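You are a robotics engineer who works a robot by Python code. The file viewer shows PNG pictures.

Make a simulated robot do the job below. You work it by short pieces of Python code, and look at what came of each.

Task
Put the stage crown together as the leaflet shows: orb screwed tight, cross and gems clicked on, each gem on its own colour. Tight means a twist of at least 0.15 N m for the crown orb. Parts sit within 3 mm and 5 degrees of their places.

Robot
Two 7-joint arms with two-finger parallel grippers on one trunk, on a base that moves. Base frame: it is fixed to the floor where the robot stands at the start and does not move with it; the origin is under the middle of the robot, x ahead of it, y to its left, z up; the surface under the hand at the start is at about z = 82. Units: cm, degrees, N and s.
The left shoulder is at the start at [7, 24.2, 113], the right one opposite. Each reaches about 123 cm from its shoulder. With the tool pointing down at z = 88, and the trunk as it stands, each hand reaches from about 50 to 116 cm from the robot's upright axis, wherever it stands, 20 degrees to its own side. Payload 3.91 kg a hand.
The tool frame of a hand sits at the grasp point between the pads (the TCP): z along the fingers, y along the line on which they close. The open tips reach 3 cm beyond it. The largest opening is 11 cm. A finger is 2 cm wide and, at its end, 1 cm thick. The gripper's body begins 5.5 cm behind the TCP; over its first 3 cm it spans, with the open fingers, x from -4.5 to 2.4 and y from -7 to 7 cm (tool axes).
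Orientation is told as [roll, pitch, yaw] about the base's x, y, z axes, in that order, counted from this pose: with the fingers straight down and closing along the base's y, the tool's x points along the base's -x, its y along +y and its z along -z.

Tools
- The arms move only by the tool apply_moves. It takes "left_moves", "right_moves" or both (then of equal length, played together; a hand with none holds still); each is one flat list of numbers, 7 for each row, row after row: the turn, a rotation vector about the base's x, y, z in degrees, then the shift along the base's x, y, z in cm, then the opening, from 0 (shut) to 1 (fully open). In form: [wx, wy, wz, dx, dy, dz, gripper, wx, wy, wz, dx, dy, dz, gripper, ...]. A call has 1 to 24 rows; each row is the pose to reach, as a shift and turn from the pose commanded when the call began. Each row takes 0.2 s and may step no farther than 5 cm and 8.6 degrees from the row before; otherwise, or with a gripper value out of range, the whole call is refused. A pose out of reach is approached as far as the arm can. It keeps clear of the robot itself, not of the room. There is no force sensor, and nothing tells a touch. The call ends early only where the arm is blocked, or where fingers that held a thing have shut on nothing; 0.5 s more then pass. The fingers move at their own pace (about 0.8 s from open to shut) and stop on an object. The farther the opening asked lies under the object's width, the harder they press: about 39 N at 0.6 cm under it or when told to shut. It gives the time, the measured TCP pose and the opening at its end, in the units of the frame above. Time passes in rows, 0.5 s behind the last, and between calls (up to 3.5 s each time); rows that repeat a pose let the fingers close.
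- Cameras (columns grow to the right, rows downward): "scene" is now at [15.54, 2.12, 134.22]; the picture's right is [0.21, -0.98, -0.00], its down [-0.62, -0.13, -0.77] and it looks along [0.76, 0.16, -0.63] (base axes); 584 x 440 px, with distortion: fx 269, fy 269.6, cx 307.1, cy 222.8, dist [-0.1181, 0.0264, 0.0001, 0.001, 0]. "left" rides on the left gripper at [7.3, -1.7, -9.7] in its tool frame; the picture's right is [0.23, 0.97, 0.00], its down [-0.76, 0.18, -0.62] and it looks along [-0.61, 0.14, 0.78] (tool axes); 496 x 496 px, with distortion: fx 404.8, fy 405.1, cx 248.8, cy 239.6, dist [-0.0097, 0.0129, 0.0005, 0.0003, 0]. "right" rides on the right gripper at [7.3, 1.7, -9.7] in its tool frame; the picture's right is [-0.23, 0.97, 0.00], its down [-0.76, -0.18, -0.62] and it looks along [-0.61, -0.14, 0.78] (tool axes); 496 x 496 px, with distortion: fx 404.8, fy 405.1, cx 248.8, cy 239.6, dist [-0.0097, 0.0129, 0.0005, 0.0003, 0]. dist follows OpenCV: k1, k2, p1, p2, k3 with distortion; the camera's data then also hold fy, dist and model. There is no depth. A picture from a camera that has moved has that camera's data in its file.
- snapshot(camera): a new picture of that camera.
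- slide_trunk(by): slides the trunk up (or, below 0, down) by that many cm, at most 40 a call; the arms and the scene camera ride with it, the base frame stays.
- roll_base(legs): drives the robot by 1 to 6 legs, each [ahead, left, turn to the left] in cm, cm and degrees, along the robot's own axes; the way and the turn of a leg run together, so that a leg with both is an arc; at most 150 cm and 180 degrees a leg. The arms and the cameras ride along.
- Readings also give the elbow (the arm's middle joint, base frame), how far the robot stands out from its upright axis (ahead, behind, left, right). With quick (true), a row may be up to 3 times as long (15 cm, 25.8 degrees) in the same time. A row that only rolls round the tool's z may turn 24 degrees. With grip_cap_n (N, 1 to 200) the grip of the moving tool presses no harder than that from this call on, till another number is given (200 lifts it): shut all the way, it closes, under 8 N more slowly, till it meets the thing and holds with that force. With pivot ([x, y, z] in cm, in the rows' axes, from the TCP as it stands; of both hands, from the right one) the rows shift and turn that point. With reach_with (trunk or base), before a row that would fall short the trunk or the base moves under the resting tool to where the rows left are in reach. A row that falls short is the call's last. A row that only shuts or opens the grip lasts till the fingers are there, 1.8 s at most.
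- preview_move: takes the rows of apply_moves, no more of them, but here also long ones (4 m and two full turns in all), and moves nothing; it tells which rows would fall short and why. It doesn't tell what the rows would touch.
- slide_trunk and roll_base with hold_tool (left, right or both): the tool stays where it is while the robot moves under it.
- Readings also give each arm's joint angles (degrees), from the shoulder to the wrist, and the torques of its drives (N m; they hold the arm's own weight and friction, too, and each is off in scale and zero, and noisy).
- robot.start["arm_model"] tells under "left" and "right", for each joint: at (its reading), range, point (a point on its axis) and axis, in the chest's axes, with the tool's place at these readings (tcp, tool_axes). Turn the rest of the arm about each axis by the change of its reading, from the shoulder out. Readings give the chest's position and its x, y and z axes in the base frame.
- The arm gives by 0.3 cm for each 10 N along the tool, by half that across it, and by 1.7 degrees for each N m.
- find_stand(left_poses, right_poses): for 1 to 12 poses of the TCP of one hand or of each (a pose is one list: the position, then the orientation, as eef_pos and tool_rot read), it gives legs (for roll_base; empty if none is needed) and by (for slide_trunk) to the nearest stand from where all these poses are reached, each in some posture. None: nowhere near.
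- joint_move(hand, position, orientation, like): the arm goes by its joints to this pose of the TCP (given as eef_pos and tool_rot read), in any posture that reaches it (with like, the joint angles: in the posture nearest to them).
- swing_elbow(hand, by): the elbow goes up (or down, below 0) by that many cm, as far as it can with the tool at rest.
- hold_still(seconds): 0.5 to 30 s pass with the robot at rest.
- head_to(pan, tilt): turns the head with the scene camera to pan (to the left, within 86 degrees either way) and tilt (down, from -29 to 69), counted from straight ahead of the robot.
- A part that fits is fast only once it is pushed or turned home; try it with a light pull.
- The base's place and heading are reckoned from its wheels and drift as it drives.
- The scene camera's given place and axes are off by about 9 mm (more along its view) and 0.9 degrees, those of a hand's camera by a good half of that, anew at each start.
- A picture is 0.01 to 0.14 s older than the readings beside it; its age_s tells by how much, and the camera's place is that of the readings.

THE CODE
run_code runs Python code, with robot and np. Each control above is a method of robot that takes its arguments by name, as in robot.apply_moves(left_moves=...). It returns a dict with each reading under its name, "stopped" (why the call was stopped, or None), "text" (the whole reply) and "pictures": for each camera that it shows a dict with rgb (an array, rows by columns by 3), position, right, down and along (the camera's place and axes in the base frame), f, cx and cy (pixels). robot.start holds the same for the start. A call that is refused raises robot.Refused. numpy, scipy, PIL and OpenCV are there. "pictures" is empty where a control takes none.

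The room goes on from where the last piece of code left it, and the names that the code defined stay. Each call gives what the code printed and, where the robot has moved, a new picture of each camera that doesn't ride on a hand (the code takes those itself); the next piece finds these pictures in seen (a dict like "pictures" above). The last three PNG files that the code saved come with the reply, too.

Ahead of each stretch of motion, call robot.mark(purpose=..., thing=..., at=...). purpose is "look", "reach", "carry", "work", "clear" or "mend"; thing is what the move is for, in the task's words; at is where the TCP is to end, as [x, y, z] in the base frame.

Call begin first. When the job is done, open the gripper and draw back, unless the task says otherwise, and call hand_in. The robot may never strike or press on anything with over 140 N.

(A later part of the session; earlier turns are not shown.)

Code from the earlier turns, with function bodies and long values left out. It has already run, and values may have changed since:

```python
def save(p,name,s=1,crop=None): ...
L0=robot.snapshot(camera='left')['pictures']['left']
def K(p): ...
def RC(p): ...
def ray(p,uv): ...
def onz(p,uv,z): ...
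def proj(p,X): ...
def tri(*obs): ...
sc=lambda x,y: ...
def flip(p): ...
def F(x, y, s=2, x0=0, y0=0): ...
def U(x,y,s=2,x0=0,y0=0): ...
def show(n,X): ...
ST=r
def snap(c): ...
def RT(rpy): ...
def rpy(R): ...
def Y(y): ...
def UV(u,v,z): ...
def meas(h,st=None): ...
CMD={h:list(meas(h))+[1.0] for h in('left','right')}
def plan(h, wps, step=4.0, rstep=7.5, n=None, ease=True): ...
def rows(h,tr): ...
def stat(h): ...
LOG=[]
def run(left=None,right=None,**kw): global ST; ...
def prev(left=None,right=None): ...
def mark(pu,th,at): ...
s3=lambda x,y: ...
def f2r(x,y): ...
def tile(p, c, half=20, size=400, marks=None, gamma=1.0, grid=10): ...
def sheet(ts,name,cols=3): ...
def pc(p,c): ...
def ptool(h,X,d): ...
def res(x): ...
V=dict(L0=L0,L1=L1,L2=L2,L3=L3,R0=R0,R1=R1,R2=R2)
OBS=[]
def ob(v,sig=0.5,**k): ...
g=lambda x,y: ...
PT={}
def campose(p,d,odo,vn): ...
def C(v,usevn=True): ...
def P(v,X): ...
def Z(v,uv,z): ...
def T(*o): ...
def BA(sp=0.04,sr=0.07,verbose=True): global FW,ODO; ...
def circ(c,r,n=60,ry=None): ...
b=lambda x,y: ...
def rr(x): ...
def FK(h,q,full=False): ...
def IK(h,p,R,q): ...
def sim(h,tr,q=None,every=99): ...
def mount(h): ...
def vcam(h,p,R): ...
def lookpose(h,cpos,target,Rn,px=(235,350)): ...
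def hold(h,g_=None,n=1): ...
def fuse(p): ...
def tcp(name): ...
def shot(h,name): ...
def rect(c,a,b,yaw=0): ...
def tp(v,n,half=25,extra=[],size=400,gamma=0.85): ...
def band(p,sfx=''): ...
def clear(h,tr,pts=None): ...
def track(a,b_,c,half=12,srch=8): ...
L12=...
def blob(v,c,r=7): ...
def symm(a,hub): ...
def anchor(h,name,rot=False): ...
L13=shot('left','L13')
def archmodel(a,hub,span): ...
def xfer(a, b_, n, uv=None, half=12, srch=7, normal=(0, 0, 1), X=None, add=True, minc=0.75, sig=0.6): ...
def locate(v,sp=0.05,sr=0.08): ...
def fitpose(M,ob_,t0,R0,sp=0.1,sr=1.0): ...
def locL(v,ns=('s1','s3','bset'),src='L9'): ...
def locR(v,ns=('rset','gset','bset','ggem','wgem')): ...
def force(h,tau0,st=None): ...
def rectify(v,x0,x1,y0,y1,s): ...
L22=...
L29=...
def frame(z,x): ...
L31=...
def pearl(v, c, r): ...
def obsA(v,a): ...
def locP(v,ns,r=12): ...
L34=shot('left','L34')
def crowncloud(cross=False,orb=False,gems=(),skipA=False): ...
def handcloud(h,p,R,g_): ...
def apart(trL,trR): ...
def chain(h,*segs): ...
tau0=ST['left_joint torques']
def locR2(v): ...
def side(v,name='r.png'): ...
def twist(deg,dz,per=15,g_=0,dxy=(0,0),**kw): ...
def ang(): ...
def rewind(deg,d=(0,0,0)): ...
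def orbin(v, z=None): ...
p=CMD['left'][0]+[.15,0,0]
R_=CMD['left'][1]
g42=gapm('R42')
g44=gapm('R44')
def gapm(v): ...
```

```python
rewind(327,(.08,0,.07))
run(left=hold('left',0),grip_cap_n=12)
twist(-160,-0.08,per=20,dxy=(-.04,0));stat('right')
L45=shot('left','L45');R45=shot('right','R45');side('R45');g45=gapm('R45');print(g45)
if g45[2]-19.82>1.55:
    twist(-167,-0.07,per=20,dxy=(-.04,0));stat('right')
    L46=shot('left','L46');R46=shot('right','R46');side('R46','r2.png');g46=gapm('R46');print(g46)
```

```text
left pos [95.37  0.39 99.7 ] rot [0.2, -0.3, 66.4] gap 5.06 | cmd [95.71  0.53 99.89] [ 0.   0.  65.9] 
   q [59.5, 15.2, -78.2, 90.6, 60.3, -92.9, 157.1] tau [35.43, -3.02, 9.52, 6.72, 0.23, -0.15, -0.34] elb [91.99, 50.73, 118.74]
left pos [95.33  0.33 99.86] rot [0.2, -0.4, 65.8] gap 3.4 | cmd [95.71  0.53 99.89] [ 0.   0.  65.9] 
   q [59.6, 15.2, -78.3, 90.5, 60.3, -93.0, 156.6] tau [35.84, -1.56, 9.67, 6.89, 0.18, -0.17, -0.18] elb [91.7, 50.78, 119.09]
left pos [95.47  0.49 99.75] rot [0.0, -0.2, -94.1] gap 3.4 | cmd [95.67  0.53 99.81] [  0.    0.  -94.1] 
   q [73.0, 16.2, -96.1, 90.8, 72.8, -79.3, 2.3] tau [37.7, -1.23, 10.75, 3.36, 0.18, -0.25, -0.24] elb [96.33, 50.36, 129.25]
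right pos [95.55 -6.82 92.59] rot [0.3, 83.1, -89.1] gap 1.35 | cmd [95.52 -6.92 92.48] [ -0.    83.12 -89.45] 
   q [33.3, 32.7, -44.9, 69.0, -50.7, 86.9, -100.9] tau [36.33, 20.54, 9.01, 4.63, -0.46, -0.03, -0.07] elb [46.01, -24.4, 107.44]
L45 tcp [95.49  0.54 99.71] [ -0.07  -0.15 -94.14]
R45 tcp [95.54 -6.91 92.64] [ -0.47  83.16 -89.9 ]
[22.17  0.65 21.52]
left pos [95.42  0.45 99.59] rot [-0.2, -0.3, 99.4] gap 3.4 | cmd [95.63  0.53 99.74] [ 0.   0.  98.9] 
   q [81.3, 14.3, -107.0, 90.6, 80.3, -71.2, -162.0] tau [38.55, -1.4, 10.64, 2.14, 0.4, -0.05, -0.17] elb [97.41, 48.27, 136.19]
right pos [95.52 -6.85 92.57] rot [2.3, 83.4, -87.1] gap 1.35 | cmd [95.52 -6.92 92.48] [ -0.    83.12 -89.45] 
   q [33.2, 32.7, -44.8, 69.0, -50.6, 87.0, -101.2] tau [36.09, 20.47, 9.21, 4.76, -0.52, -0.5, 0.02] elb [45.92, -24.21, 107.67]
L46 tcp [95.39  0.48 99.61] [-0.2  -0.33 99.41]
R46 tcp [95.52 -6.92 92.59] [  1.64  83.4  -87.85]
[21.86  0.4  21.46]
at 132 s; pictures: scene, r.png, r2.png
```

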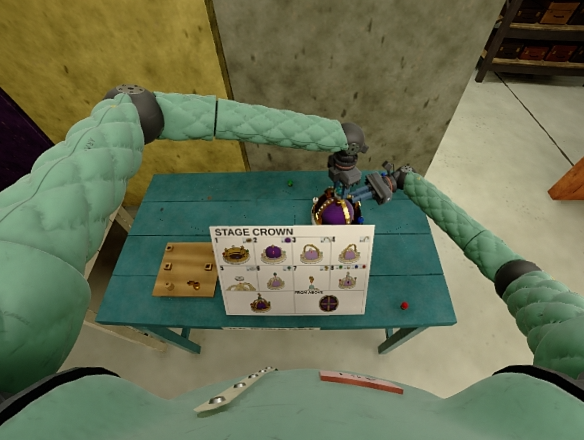

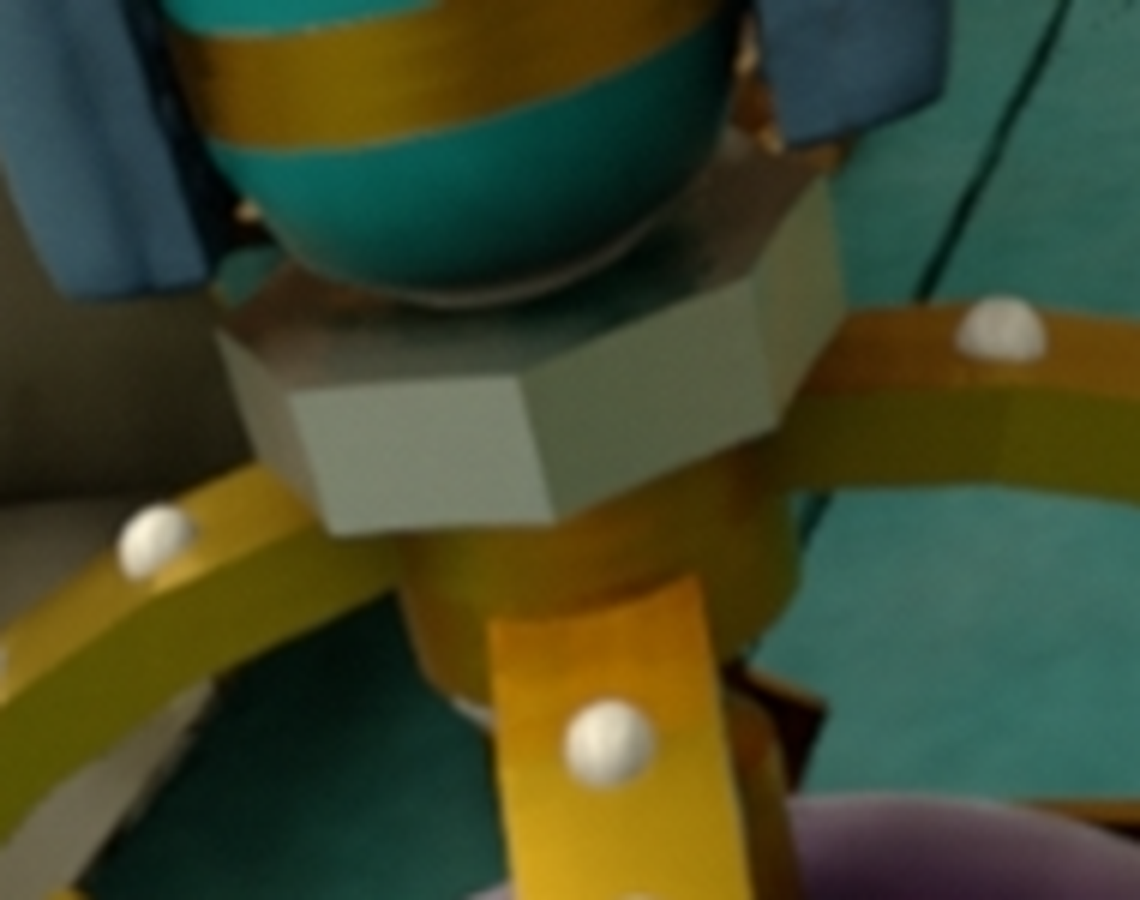

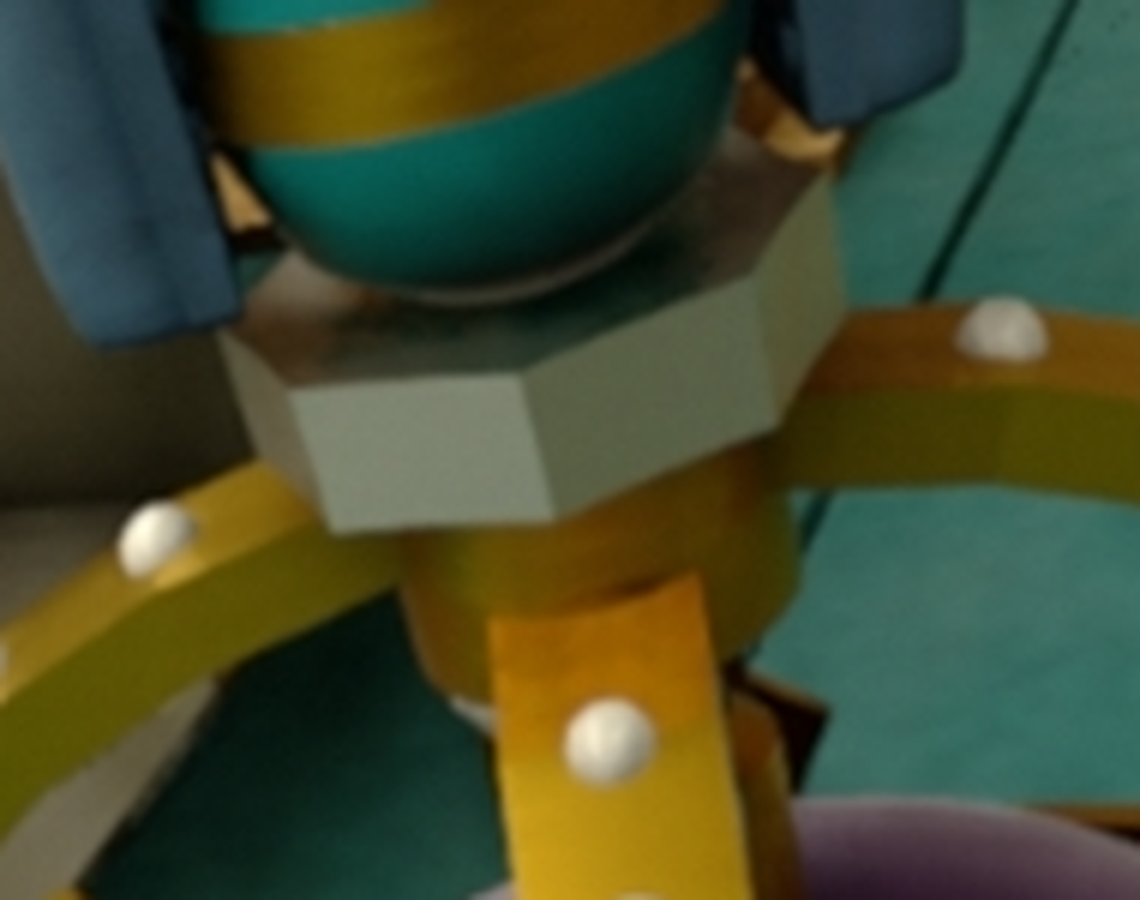

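```python
run(left=hold('left',0),grip_cap_n=25)
twist(-7.5,0,per=3);stat('right')
L47=shot('left','L47');R47=shot('right','R47');side('R47');print(gapm('R47'));print([l for l in ST['text'].split('\n') if 'allow' in l])
sheet([tile(V[v],(239,305),70,600) for v in('L44','L46','L47')],'a.png',2)
```

```text
left pos [95.41  0.47 99.58] rot [-0.1, -0.4, 99.0] gap 3.35 | cmd [95.63  0.53 99.74] [ 0.   0.  98.9] 
   q [81.3, 14.3, -107.0, 90.7, 80.3, -71.3, -162.3] tau [38.39, -1.48, 10.93, 2.74, 0.47, 0.05, -0.43] elb [97.41, 48.27, 136.19]
left pos [95.45  0.48 99.59] rot [-0.1, -0.3, 92.1] gap 3.37 | cmd [95.63  0.53 99.74] [ 0.   0.  91.4] 
   q [81.4, 14.3, -107.1, 90.6, 80.4, -71.1, -169.3] tau [38.6, -1.19, 11.08, 2.02, 0.22, 0.04, -0.66] elb [97.55, 47.95, 136.3]
right pos [95.52 -6.84 92.57] rot [1.7, 83.2, -87.9] gap 1.35 | cmd [95.52 -6.92 92.48] [ -0.    83.12 -89.45] 
   q [33.2, 32.7, -44.8, 69.1, -50.6, 86.9, -101.1] tau [36.09, 19.36, 8.39, 3.56, -0.22, -0.19, -0.23] elb [46.02, -24.73, 107.58]
L47 tcp [95.51  0.49 99.58] [-0.15 -0.31 92.08]
R47 tcp [95.53 -6.91 92.59] [  1.    83.27 -88.6 ]
[21.88  0.39 21.49]
["left joints allow a turn about the tool's z of: [0.0, -360.0]"]
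at 133 s; pictures: scene, r.png, a.png
```

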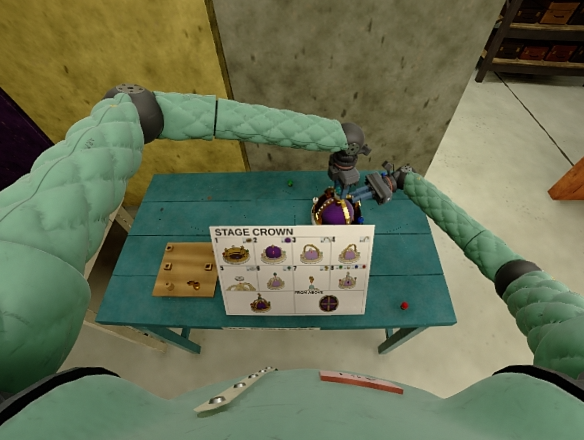

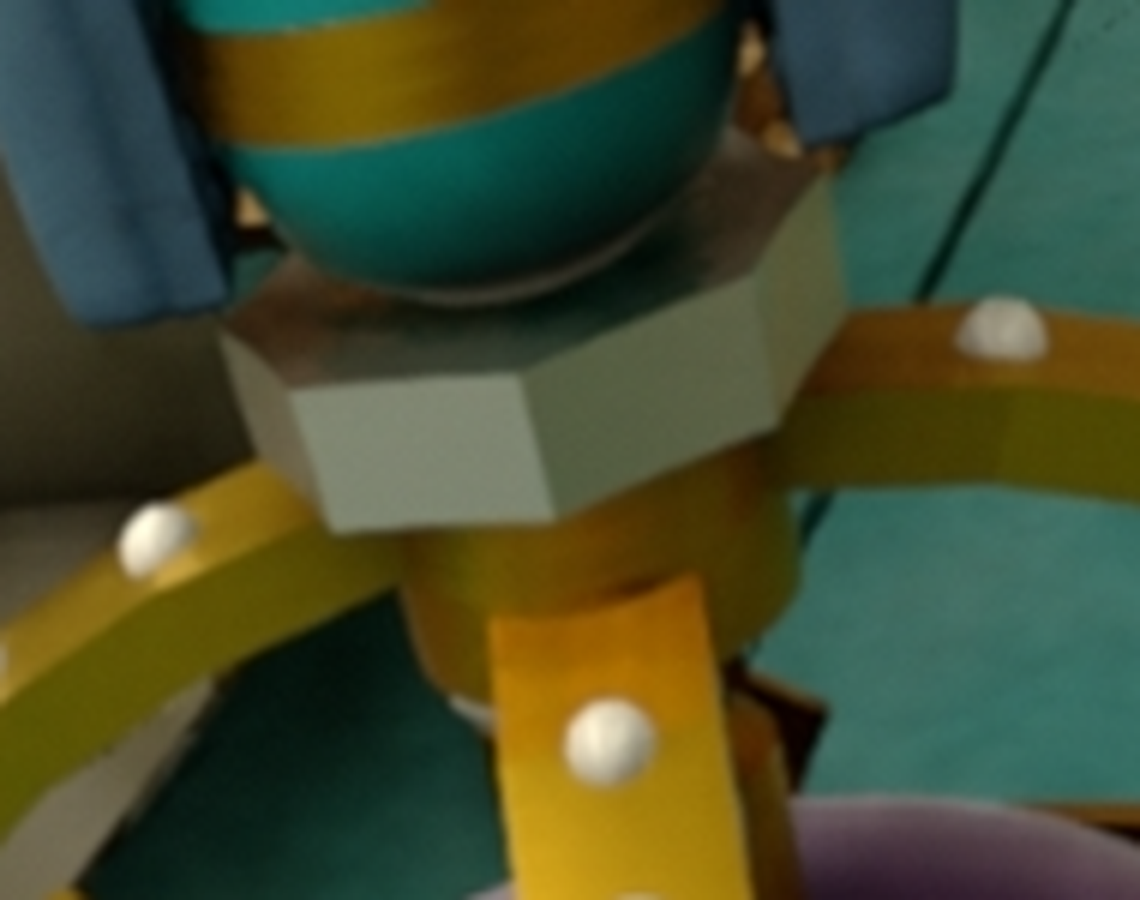

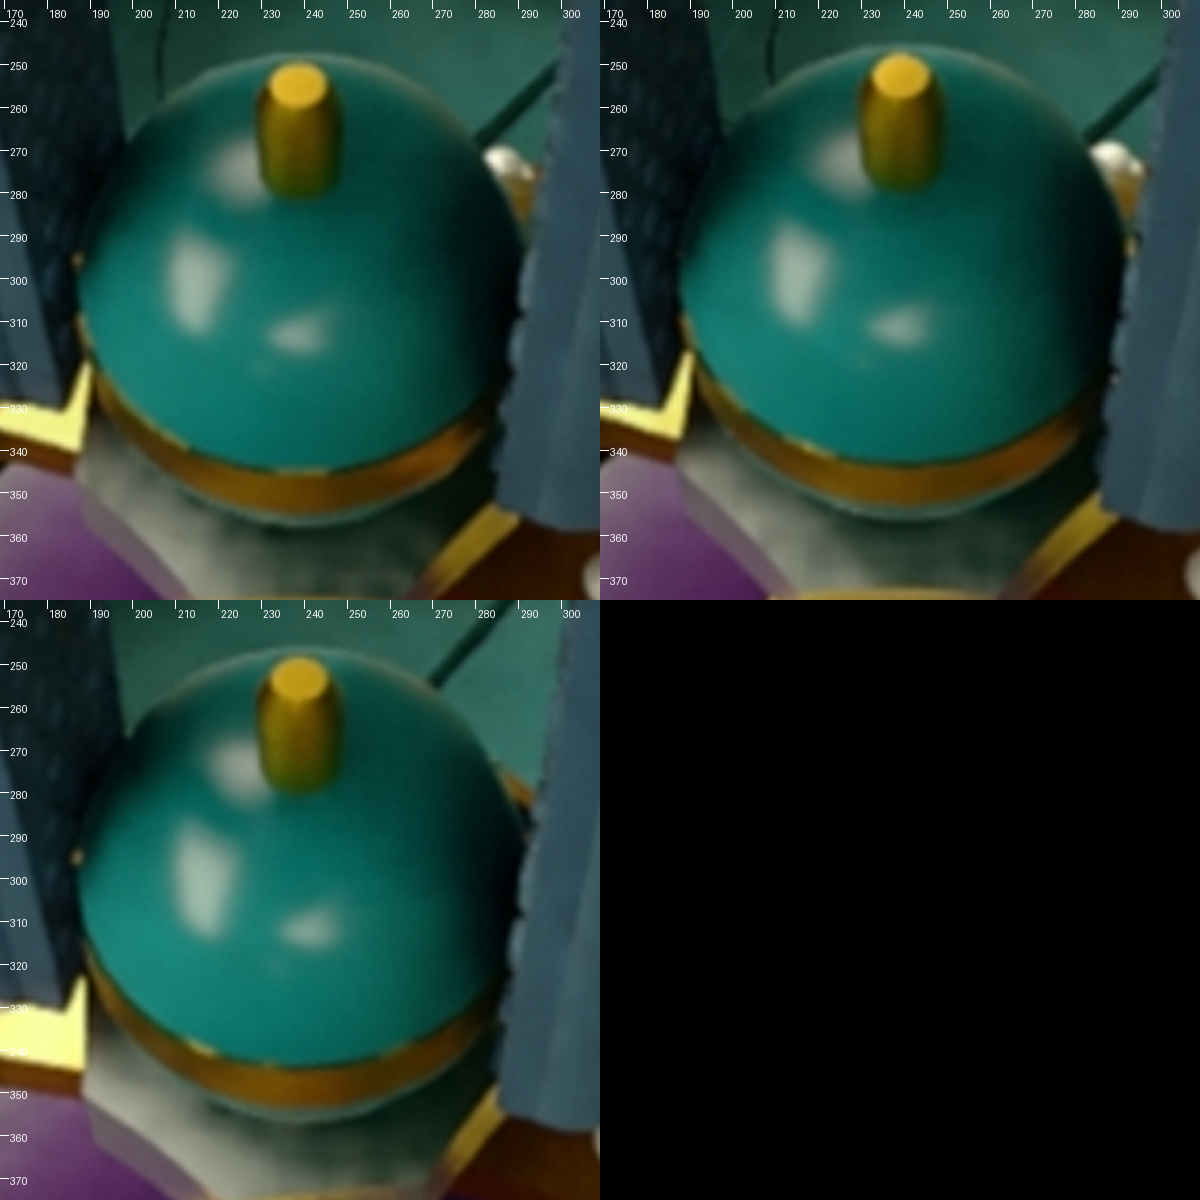

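```python
mark('clear','crown orb',CMD['left'][0]+[0,0,6])
run(left=hold('left',.46),right=hold('right',.4),grip_cap_n=200)
L48=shot('left','L48');R48=shot('right','R48');save(R48,'r.png',2)
sheet([tile(L34,(445,260),55,600,gamma=.8),tile(L13,(392,337),45,600,gamma=1),tile(L12,(360,368),40,600),tile(L31,(445,265),55,600,gamma=.8)],'a.png',2)
sheet([tile(L22,(470,452),45,600,gamma=.8),tile(L29,(398,332),40,600,gamma=1),tile(L0,(147,218),25,600),tile(L48,(239,290),60,600,gamma=.8)],'b.png',2)
```

```text
left pos [95.38  0.4  99.57] rot [0.0, -0.3, 91.5] gap 5.08 | cmd [95.63  0.53 99.74] [ 0.   0.  91.4] 
   q [81.4, 14.2, -107.1, 90.7, 80.4, -71.2, -169.8] tau [37.89, 1.0, 10.4, 1.23, 0.23, -0.07, -0.28] elb [97.55, 47.95, 136.3]
right pos [95.54 -6.91 92.5 ] rot [1.5, 83.3, -88.0] gap 4.44 | cmd [95.52 -6.92 92.48] [ -0.    83.12 -89.45] 
   q [33.2, 32.6, -44.8, 69.0, -50.6, 86.9, -101.1] tau [38.43, 19.72, 9.52, 5.79, 0.36, -0.11, -0.17] elb [46.35, -24.32, 107.66]
L48 tcp [95.33  0.44 99.58] [-0.03 -0.38 91.51]
R48 tcp [95.55 -6.97 92.53] [  0.93  83.34 -88.56]
at 134 s; pictures: scene, r.png, a.png, b.png
```

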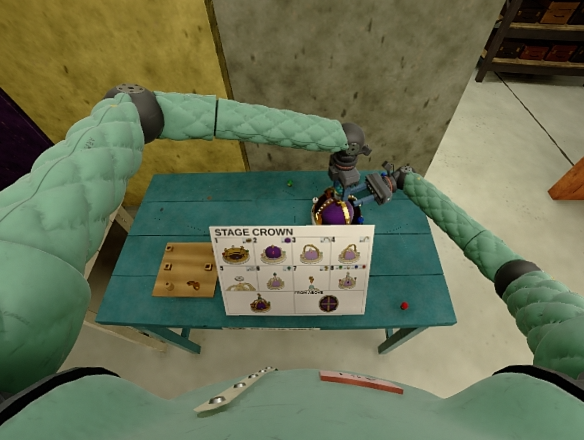

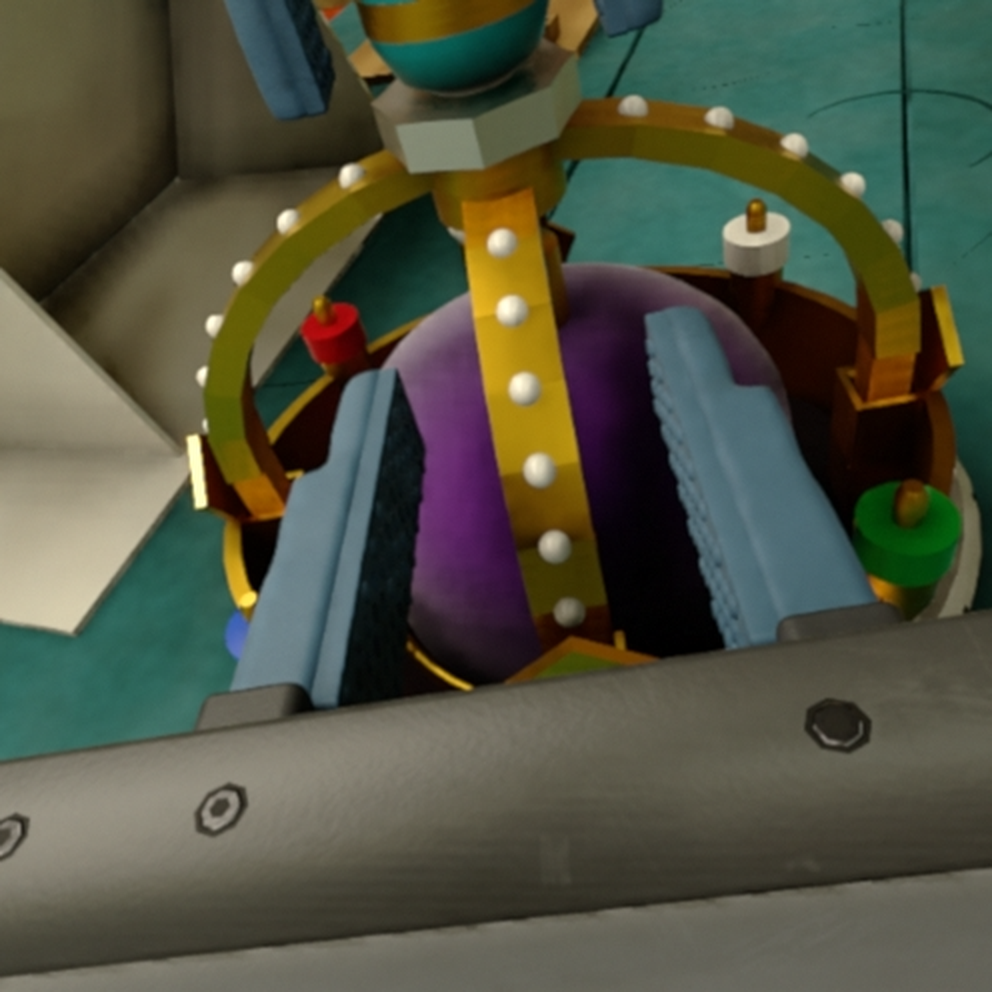

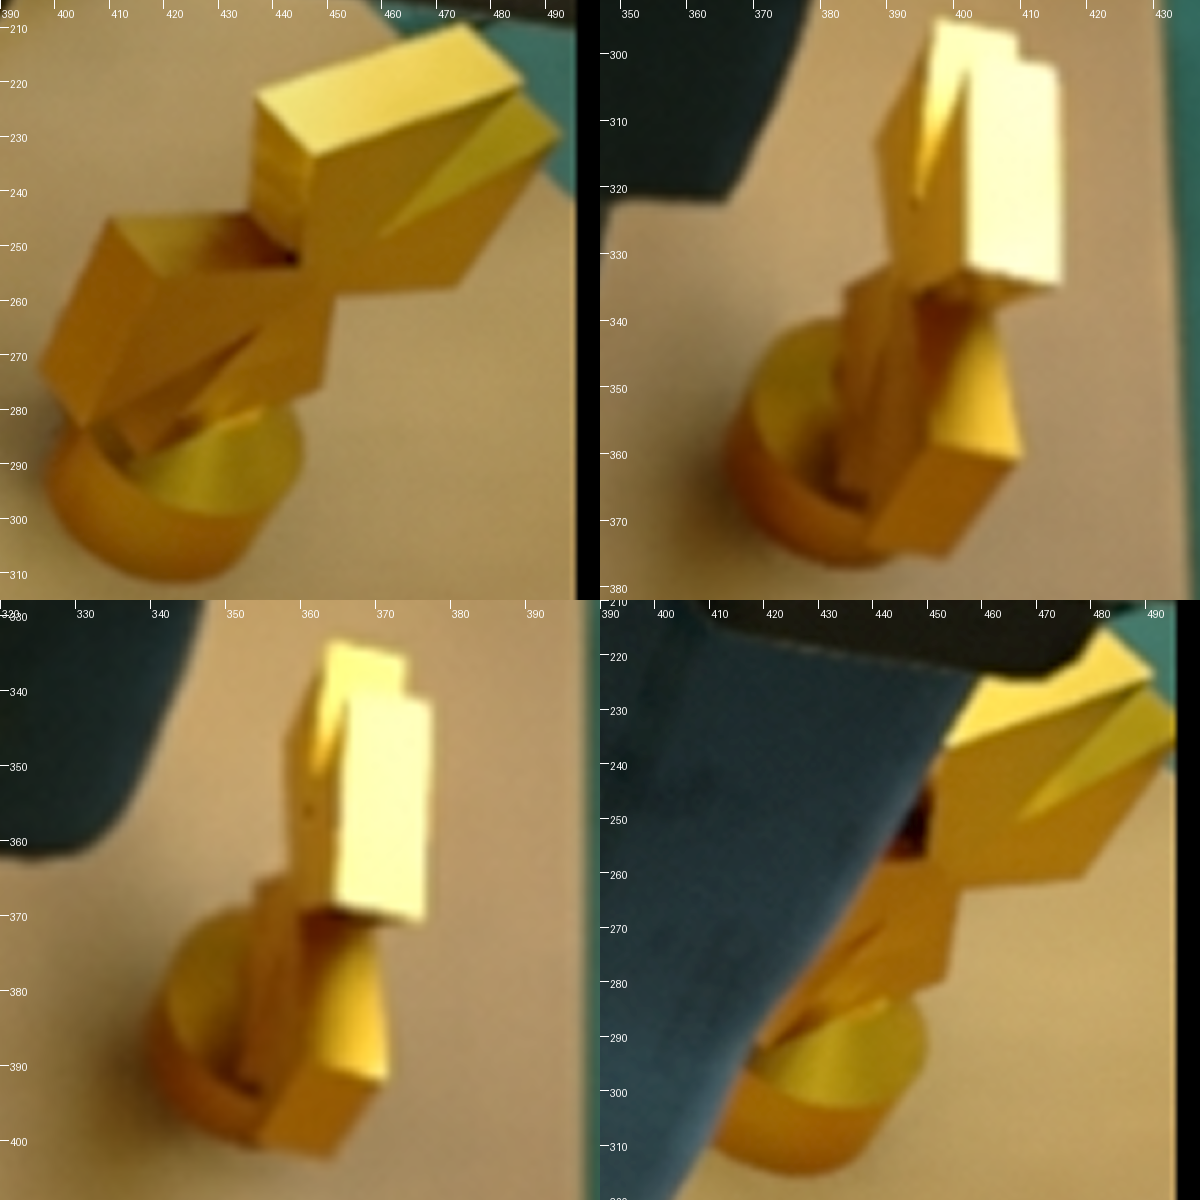

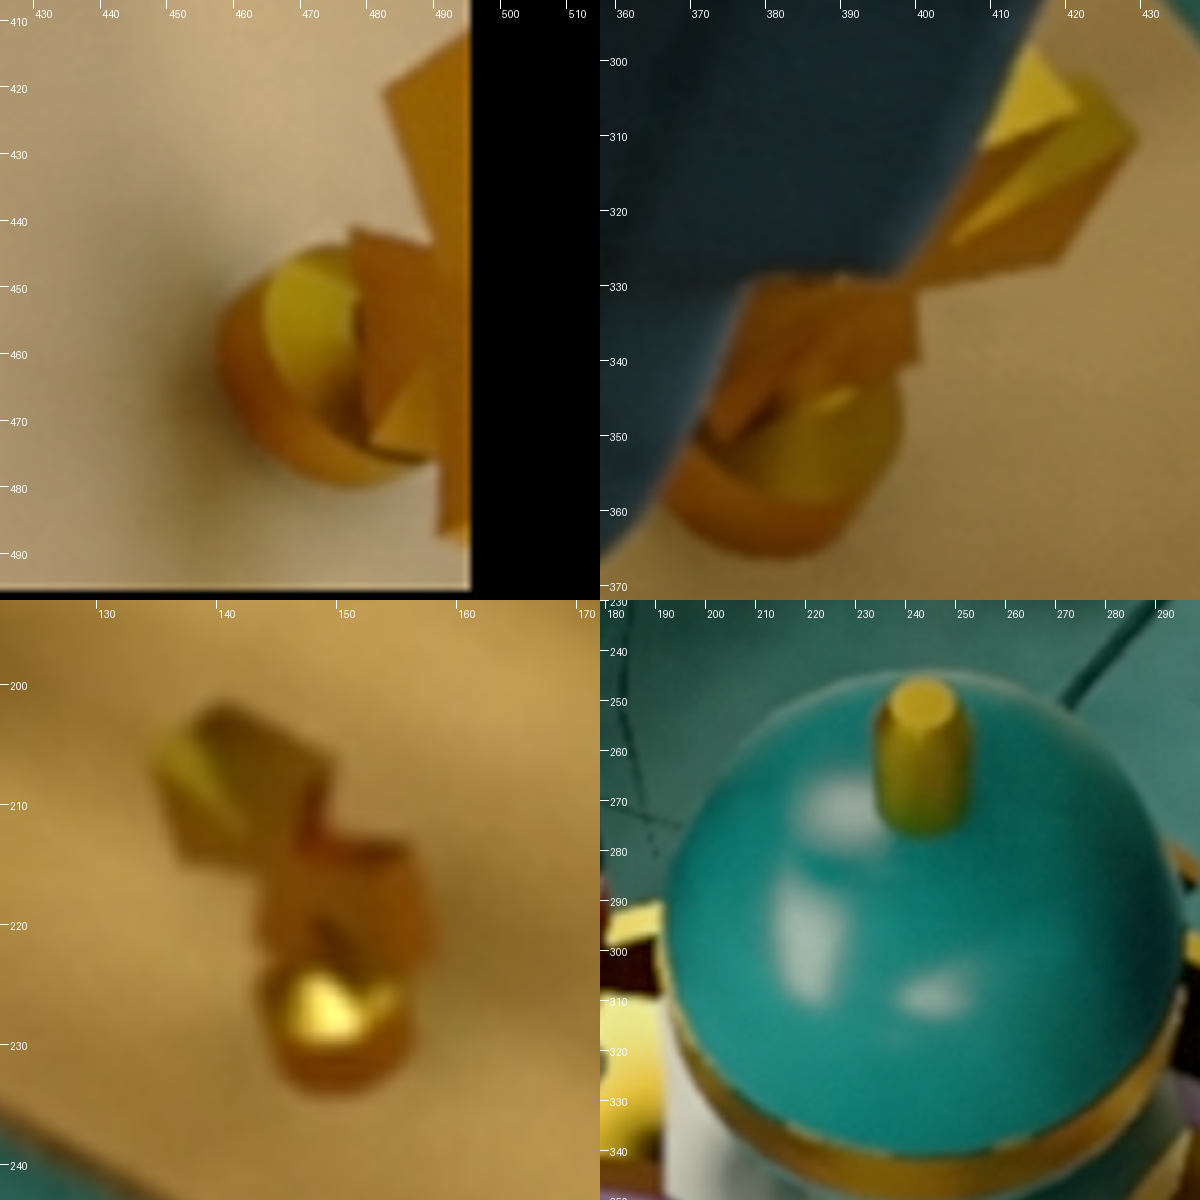

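```python
ob('L34',0.6,c1=(436.5,222.2),c2=(447.3,234.2),c3=(486.3,220.0),c4=(475.0,209.3),c5=(410.0,244.5),c6=(420.0,256.3),c7=(493.0,229.5))
ob('L13',0.7,c1=(402.0,332.0),c2=(416.3,335.0),c3=(415.6,302.0),c5=(396.5,358.5),c6=(410.5,361.0),c7=(409.5,297.2),bdFR=(431.3,289.0))
ob('L12',0.7,c1=(364.3,368.6),c2=(376.6,371.0),c3=(377.8,341.5),c6=(371.8,392.0),c7=(374,335.3))
ob('L29',0.7,c3=(422.0,306.5),c7=(430.0,310.3));ob('L31',0.7,c2=(453.0,237.3),c3=(492.0,223.5))
keep={n:PT[n].copy() for n in PT if n[0] in 'AB'}
OBS[:]=[o for o in OBS if not(o[1][0] in 'AB' and o[0] in('L36','L37','R32','R33','R34')) and o[0] not in('R15','R16','R17','R18','L16','L17','L18','L19','L20','L26','L27','R36','R37','R38','R39')]
BA(0.05,0.08,verbose=['c%d'%i for i in range(1,8)]);PT.update(keep)
ct=(PT['c1']+PT['c3'])/2;ca=(PT['c5']+PT['c7'])/2;e=PT['c6']-PT['c7'];print(ct,ca,np.degrees(np.arctan2(e[1],e[0])));e=PT['c2']-PT['c3'];print(np.degrees(np.arctan2(e[1],e[0])),np.linalg.norm(PT['c1']-PT['c2']));show('ct',ct)
cc=(ct+ca)/2*[1,1,0]
ms=[circ(cc+[0,0,z],1.0) for z in(82.68,83.6)]
sheet([tile(L34,(445,260),55,600,[P('L34',m) for m in ms],gamma=.8),tile(L13,(392,337),45,600,[P('L13',m) for m in ms])],'a.png',2)
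locR2('R48')
```

```text
c1 [85.82 54.4  87.73] +- [0.03 0.05 0.07]
c2 [85.21 54.63 87.73] +- [0.03 0.05 0.07]
c3 [84.62 52.9  87.76] +- [0.03 0.05 0.07]
c5 [86.1  55.26 86.85] +- [0.03 0.05 0.08]
c6 [85.5  55.46 86.84] +- [0.03 0.05 0.07]
c7 [84.34 52.05 86.86] +- [0.03 0.06 0.07]
DC [-0.28 -0.01  0.13 -0.76  0.25 -0.51 -0.65 -0.26 -0.63  0.17  0.29  0.38] 
sd [0.02 0.02 0.04 0.06 0.05 0.05 0.02 0.02 0.05 0.07 0.07 0.07] [0.97 0.07] [0.43 0.28 0.12] chi2 141.20370546748677 dof 345
  big left 2 [0.04 1.22]
  big R1 s3 [0.09 1.98]
[85.22 53.65 87.75] [85.22 53.65 86.86] 71.15792589958859
70.95585336455989 0.6487526097702324
ct [85.22 53.65 87.75] uv 62.8 78.6 None
R48 vn [-0.    0.03 -0.01 -0.04 -0.04  0.08] res [ 0.8  -0.44 -0.09 -1.03 -0.48  1.02] tcp [95.54 -6.95 92.52] [  1.26  83.3  -88.16]
at 134 s; pictures: a.png
```

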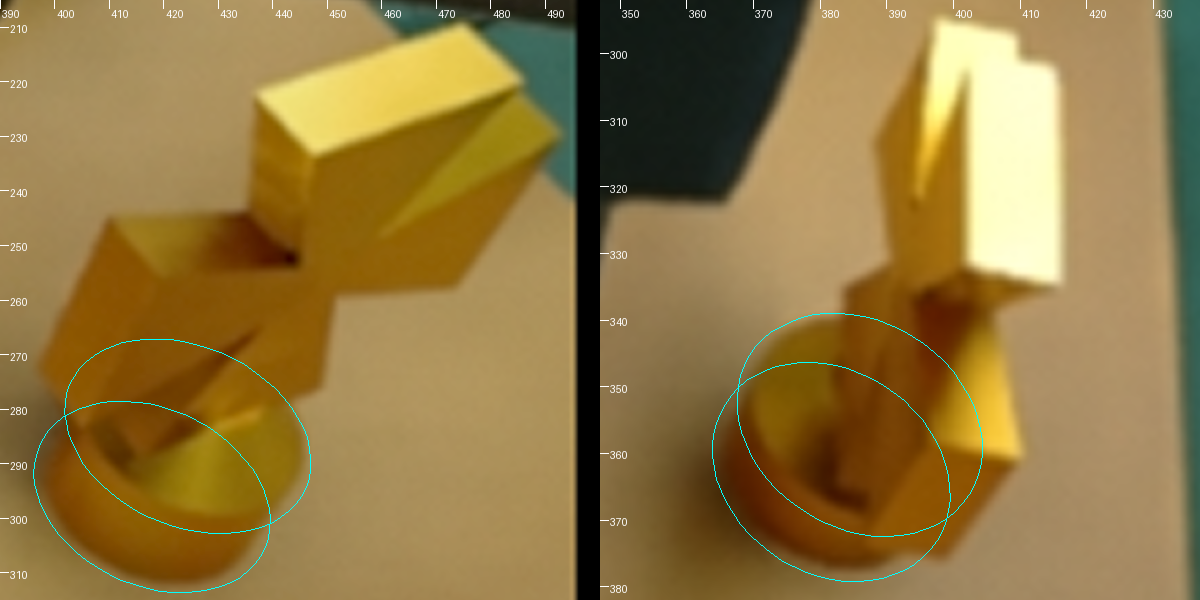

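```python
CMD['left'][0]=CMD['left'][0]+[-.24,-.06,-.1]
p0=CMD['left'][0].copy();pc_=cc+[0,0,88.0]
trL=plan('left',[(p0+[0,0,5.5],Y(100),None),(UV(89,46,109),Y(150),None),(UV(84,72,108),Y(-160),.4),(UV(72,82,102),Y(-122),.36),(pc_+[0,0,5.5],Y(-109),.34)],rstep=8.2);m=clear('left',trL+[(pc_,Y(-109),.34)])
clear('left',trL[2:],crowncloud(orb=True))
p0=CMD['right'][0].copy();trR=hold('right',n=2)+plan('right',[(p0+[0,-3.5,4.8],None,.55)],step=1.5)
a=apart(trL,trR);print(len(trL))
mark('reach','cross',pc_)
if m.min()>2 and a>3:
    run(left=trL,right=trR)
    L49=shot('left','L49');R49=shot('right','R49');save(flip(L49),'l.png',2);save(R49,'r.png',2)
    tile(L49,(240,350),60,900,list(P('L49',[PT['c%d'%i] for i in(1,2,3,5,6,7)]))).save('a.png')
```

```text
left clear fingers/body/cam/wrist/fore/upper [ 9.9   6.6  16.49  6.    5.99 21.72] q [  65.   69. -114.  124.   52.  -59.  -22.]
left clear fingers/body/cam/wrist/fore/upper [ 3.09 11.59 15.79 19.1  19.1  53.31] q [  68.   72. -111.  129.   56.  -63.  -23.]
hands apart [ 7. 10. 10. 11. 13. 15. 17. 19. 22. 26. 30. 34. 38. 41. 44. 47. 50. 53. 54. 54. 55. 54. 54.]
23
left pos [85.41 53.79 93.68] rot [-0.1, -0.3, -109.1] gap 3.76 | cmd [85.22 53.65 93.5 ] [   0.    0. -109.] 
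   q [70.3, 72.0, -112.8, 129.6, 55.7, -63.4, -22.6] tau [17.15, 14.82, 5.89, 5.49, 0.32, -0.22, -0.21] elb [78.64, 97.65, 137.28]
right pos [ 95.62 -10.31  97.25] rot [-1.2, 83.1, -90.7] gap 6.16 | cmd [ 95.52 -10.42  97.28] [ -0.    83.12 -89.45] 
   q [35.1, 35.4, -43.4, 70.6, -48.8, 89.0, -98.0] tau [39.83, 20.37, 11.46, 5.88, 0.43, 0.28, -0.13] elb [46.17, -26.57, 109.66]
L49 tcp [85.43 53.82 93.63] [  -0.15   -0.3  -109.11]
R49 tcp [ 95.7  -10.39  97.31] [ -1.22  83.07 -90.71]
at 140 s; pictures: scene, l.png, r.png, a.png
```

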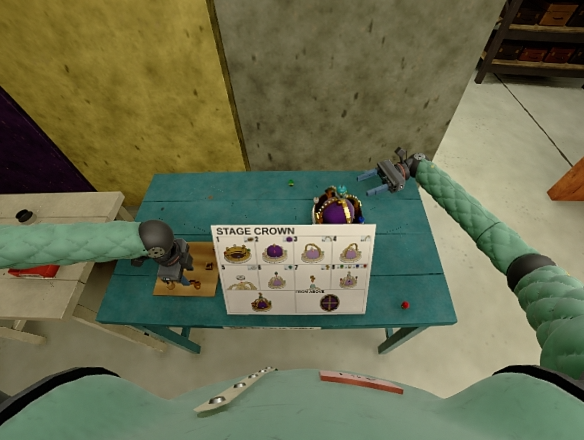

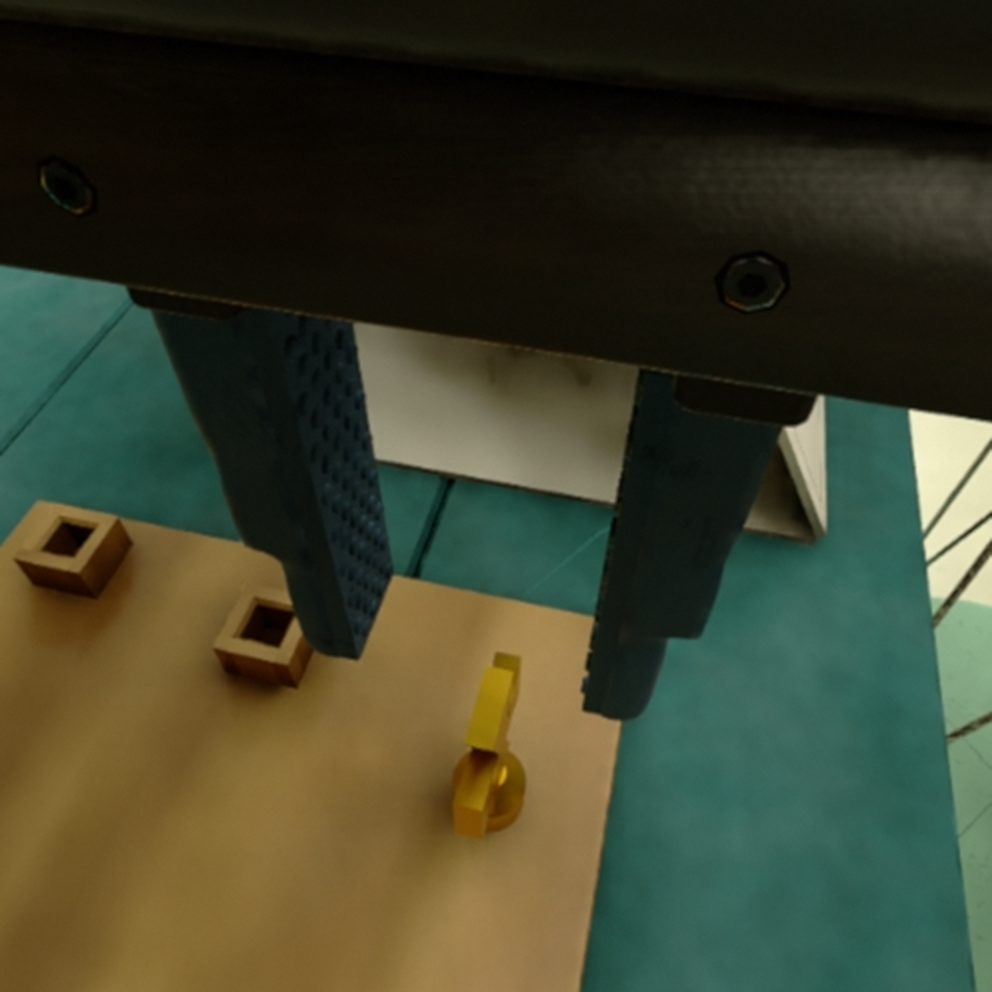

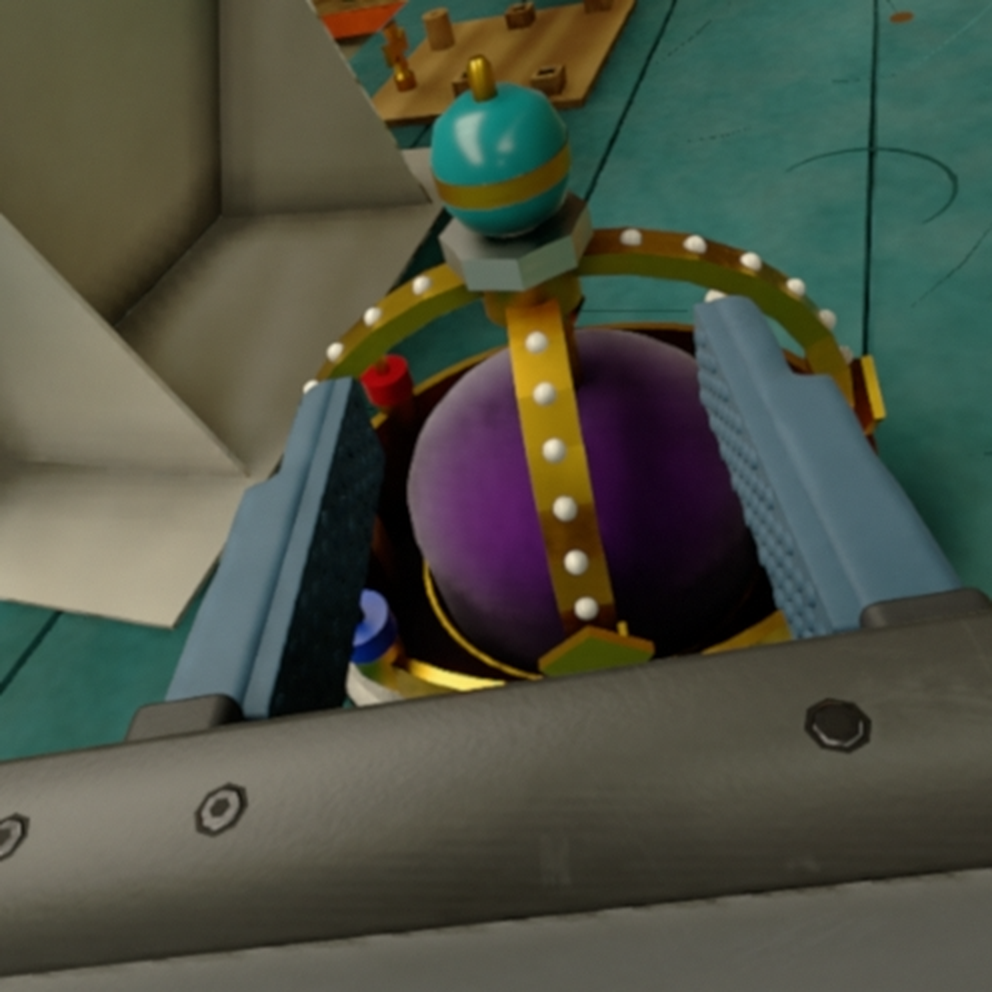

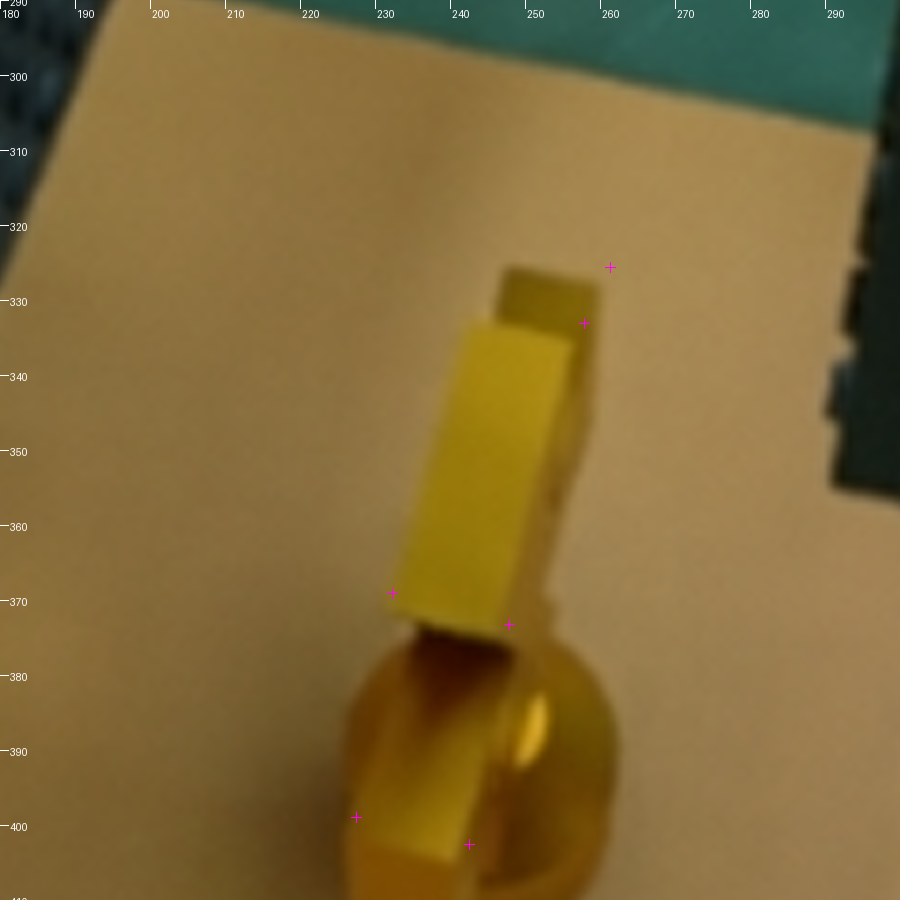

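```python
ob('L49',0.7,c1=(231.5,371.8),c2=(246.2,375.3),c3=(256.3,335.3),c7=(260.3,327.7),c6=(241.0,405.3));locate('L49')
def soft(h,v,k=.6): CMD[h][0]=CMD[h][0]+k*(tcp(v)[0]-CMD[h][0])
soft('left','L49')
run(left=plan('left',[(pc_+[0,0,3],None,None),(pc_,None,None)],step=2))
L50=shot('left','L50');tile(L50,(240,300),70,980,list(P('L50',[PT['c%d'%i] for i in(1,2,3,5,6,7)])),gamma=.8).save('a.png')
t,R=tcp('L50');print(R.T@(ct-t))
```

```text
L49 vn [-0.05 -0.06  0.03 -0.05  0.04 -0.01] res [-0.81 -0.46  0.54  0.32  0.54 -0.12 -0.19  0.02  0.4  -0.55] tcp [85.37 53.75 93.67] [  -0.16   -0.36 -109.12]
left pos [85.24 53.61 88.21] rot [-0.1, -0.3, -109.1] gap 3.76 | cmd [85.22 53.65 88.  ] [   0.    0. -109.] 
   q [65.7, 68.8, -113.4, 125.1, 51.8, -59.7, -20.9] tau [17.99, 18.11, 5.73, 6.38, 0.19, -0.09, -0.22] elb [80.01, 95.58, 134.83]
L50 tcp [85.22 53.68 88.16] [  -0.16   -0.29 -109.1 ]
[-0.02  0.01  0.42]
at 141 s; pictures: scene, a.png
```

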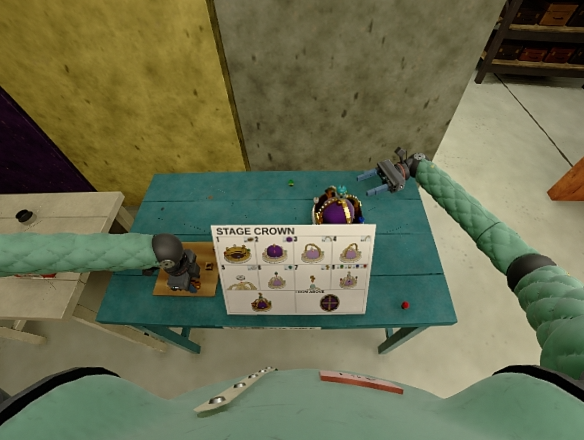

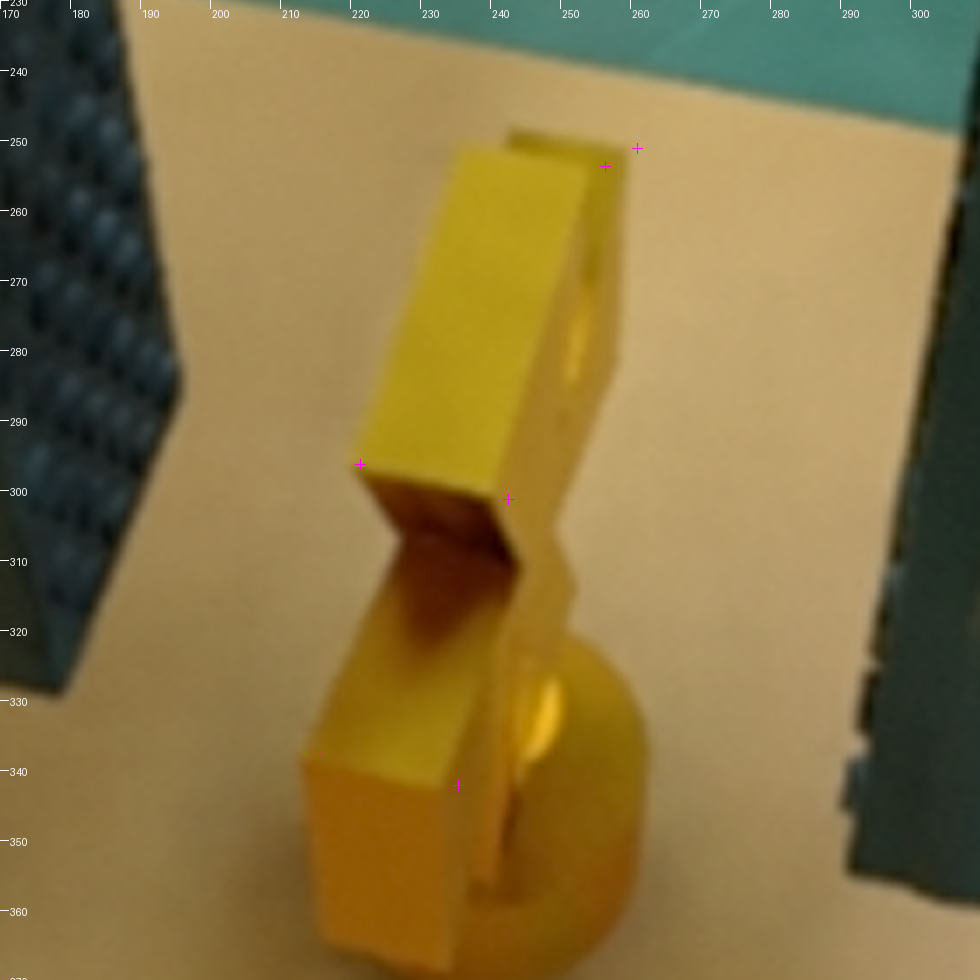

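```python
locP('R49',['AR1','AR2','AR3','AR4'],11)
pin=T(('L48',(243.5,250.5)),('R49',(256.2,466.0)));print(pin);pin=pin[0]
run(left=hold('left',0))
L51=shot('left','L51')
if 0.3<ST['left_finger_gap']<0.9:
    p0=CMD['left'][0].copy();pe=pin+[0,0,5.48+0.8]
    tr=plan('left',[(p0+[0.3,0,3.5],None,None),(UV(70,80,99),None,None),(UV(82,75,107),Y(-105),None),(UV(90,54,111),Y(-96),None),(pe+[.4,2.5,2.2],Y(-89.6),None),(pe,Y(-89.45),None)],step=3.8);m=clear('left',tr)
    mark('carry','cross',pe-[0,0,1.6])
    if m.min()>2:
        run(left=tr)
        L52=shot('left','L52');R52=shot('right','R52');save(flip(L52),'l.png',2);save(R52,'r.png',8,(180,0,310,125))
```

```text
R49 vn [-0.07 -0.02 -0.03 -0.03  0.04  0.05] res [ 0.15 -0.64 -0.11 -0.51  0.6   0.03  0.16  0.49] tcp [ 95.62 -10.42  97.28] [ -1.53  83.04 -90.97]
(array([ 95.46,   0.57, 100.19]), array([0.05, 0.05]))
left pos [85.24 53.6  88.26] rot [-0.1, -0.3, -109.1] gap 0.58 | cmd [85.22 53.65 88.  ] [   0.    0. -109.] 
   q [65.7, 68.9, -113.4, 125.1, 51.9, -59.7, -21.0] tau [17.43, 17.38, 5.4, 6.46, 0.15, -0.12, -0.23] elb [80.01, 95.58, 134.83]
L51 tcp [85.22 53.66 88.22] [  -0.19   -0.32 -109.1 ]
left clear fingers/body/cam/wrist/fore/upper [ 9.95  6.64 15.83  6.46  6.45 20.75] q [ 80.  16. -99.  92.  80. -79.   8.]
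left pos [ 95.46   0.46 106.46] rot [0.2, -0.5, -89.7] gap 0.58 | cmd [ 95.46   0.57 106.47] [  0.     0.   -89.45] 
   q [81.0, 16.8, -99.2, 94.4, 79.5, -78.4, 9.0] tau [38.41, 1.17, 11.26, 1.18, 0.3, -0.23, -0.23] elb [97.83, 50.44, 136.36]
L52 tcp [ 95.46   0.54 106.43] [  0.14  -0.47 -89.7 ]
R52 tcp [ 95.6  -10.56  97.45] [ -1.2   83.17 -90.79]
at 147 s; pictures: scene, l.png, r.png
```

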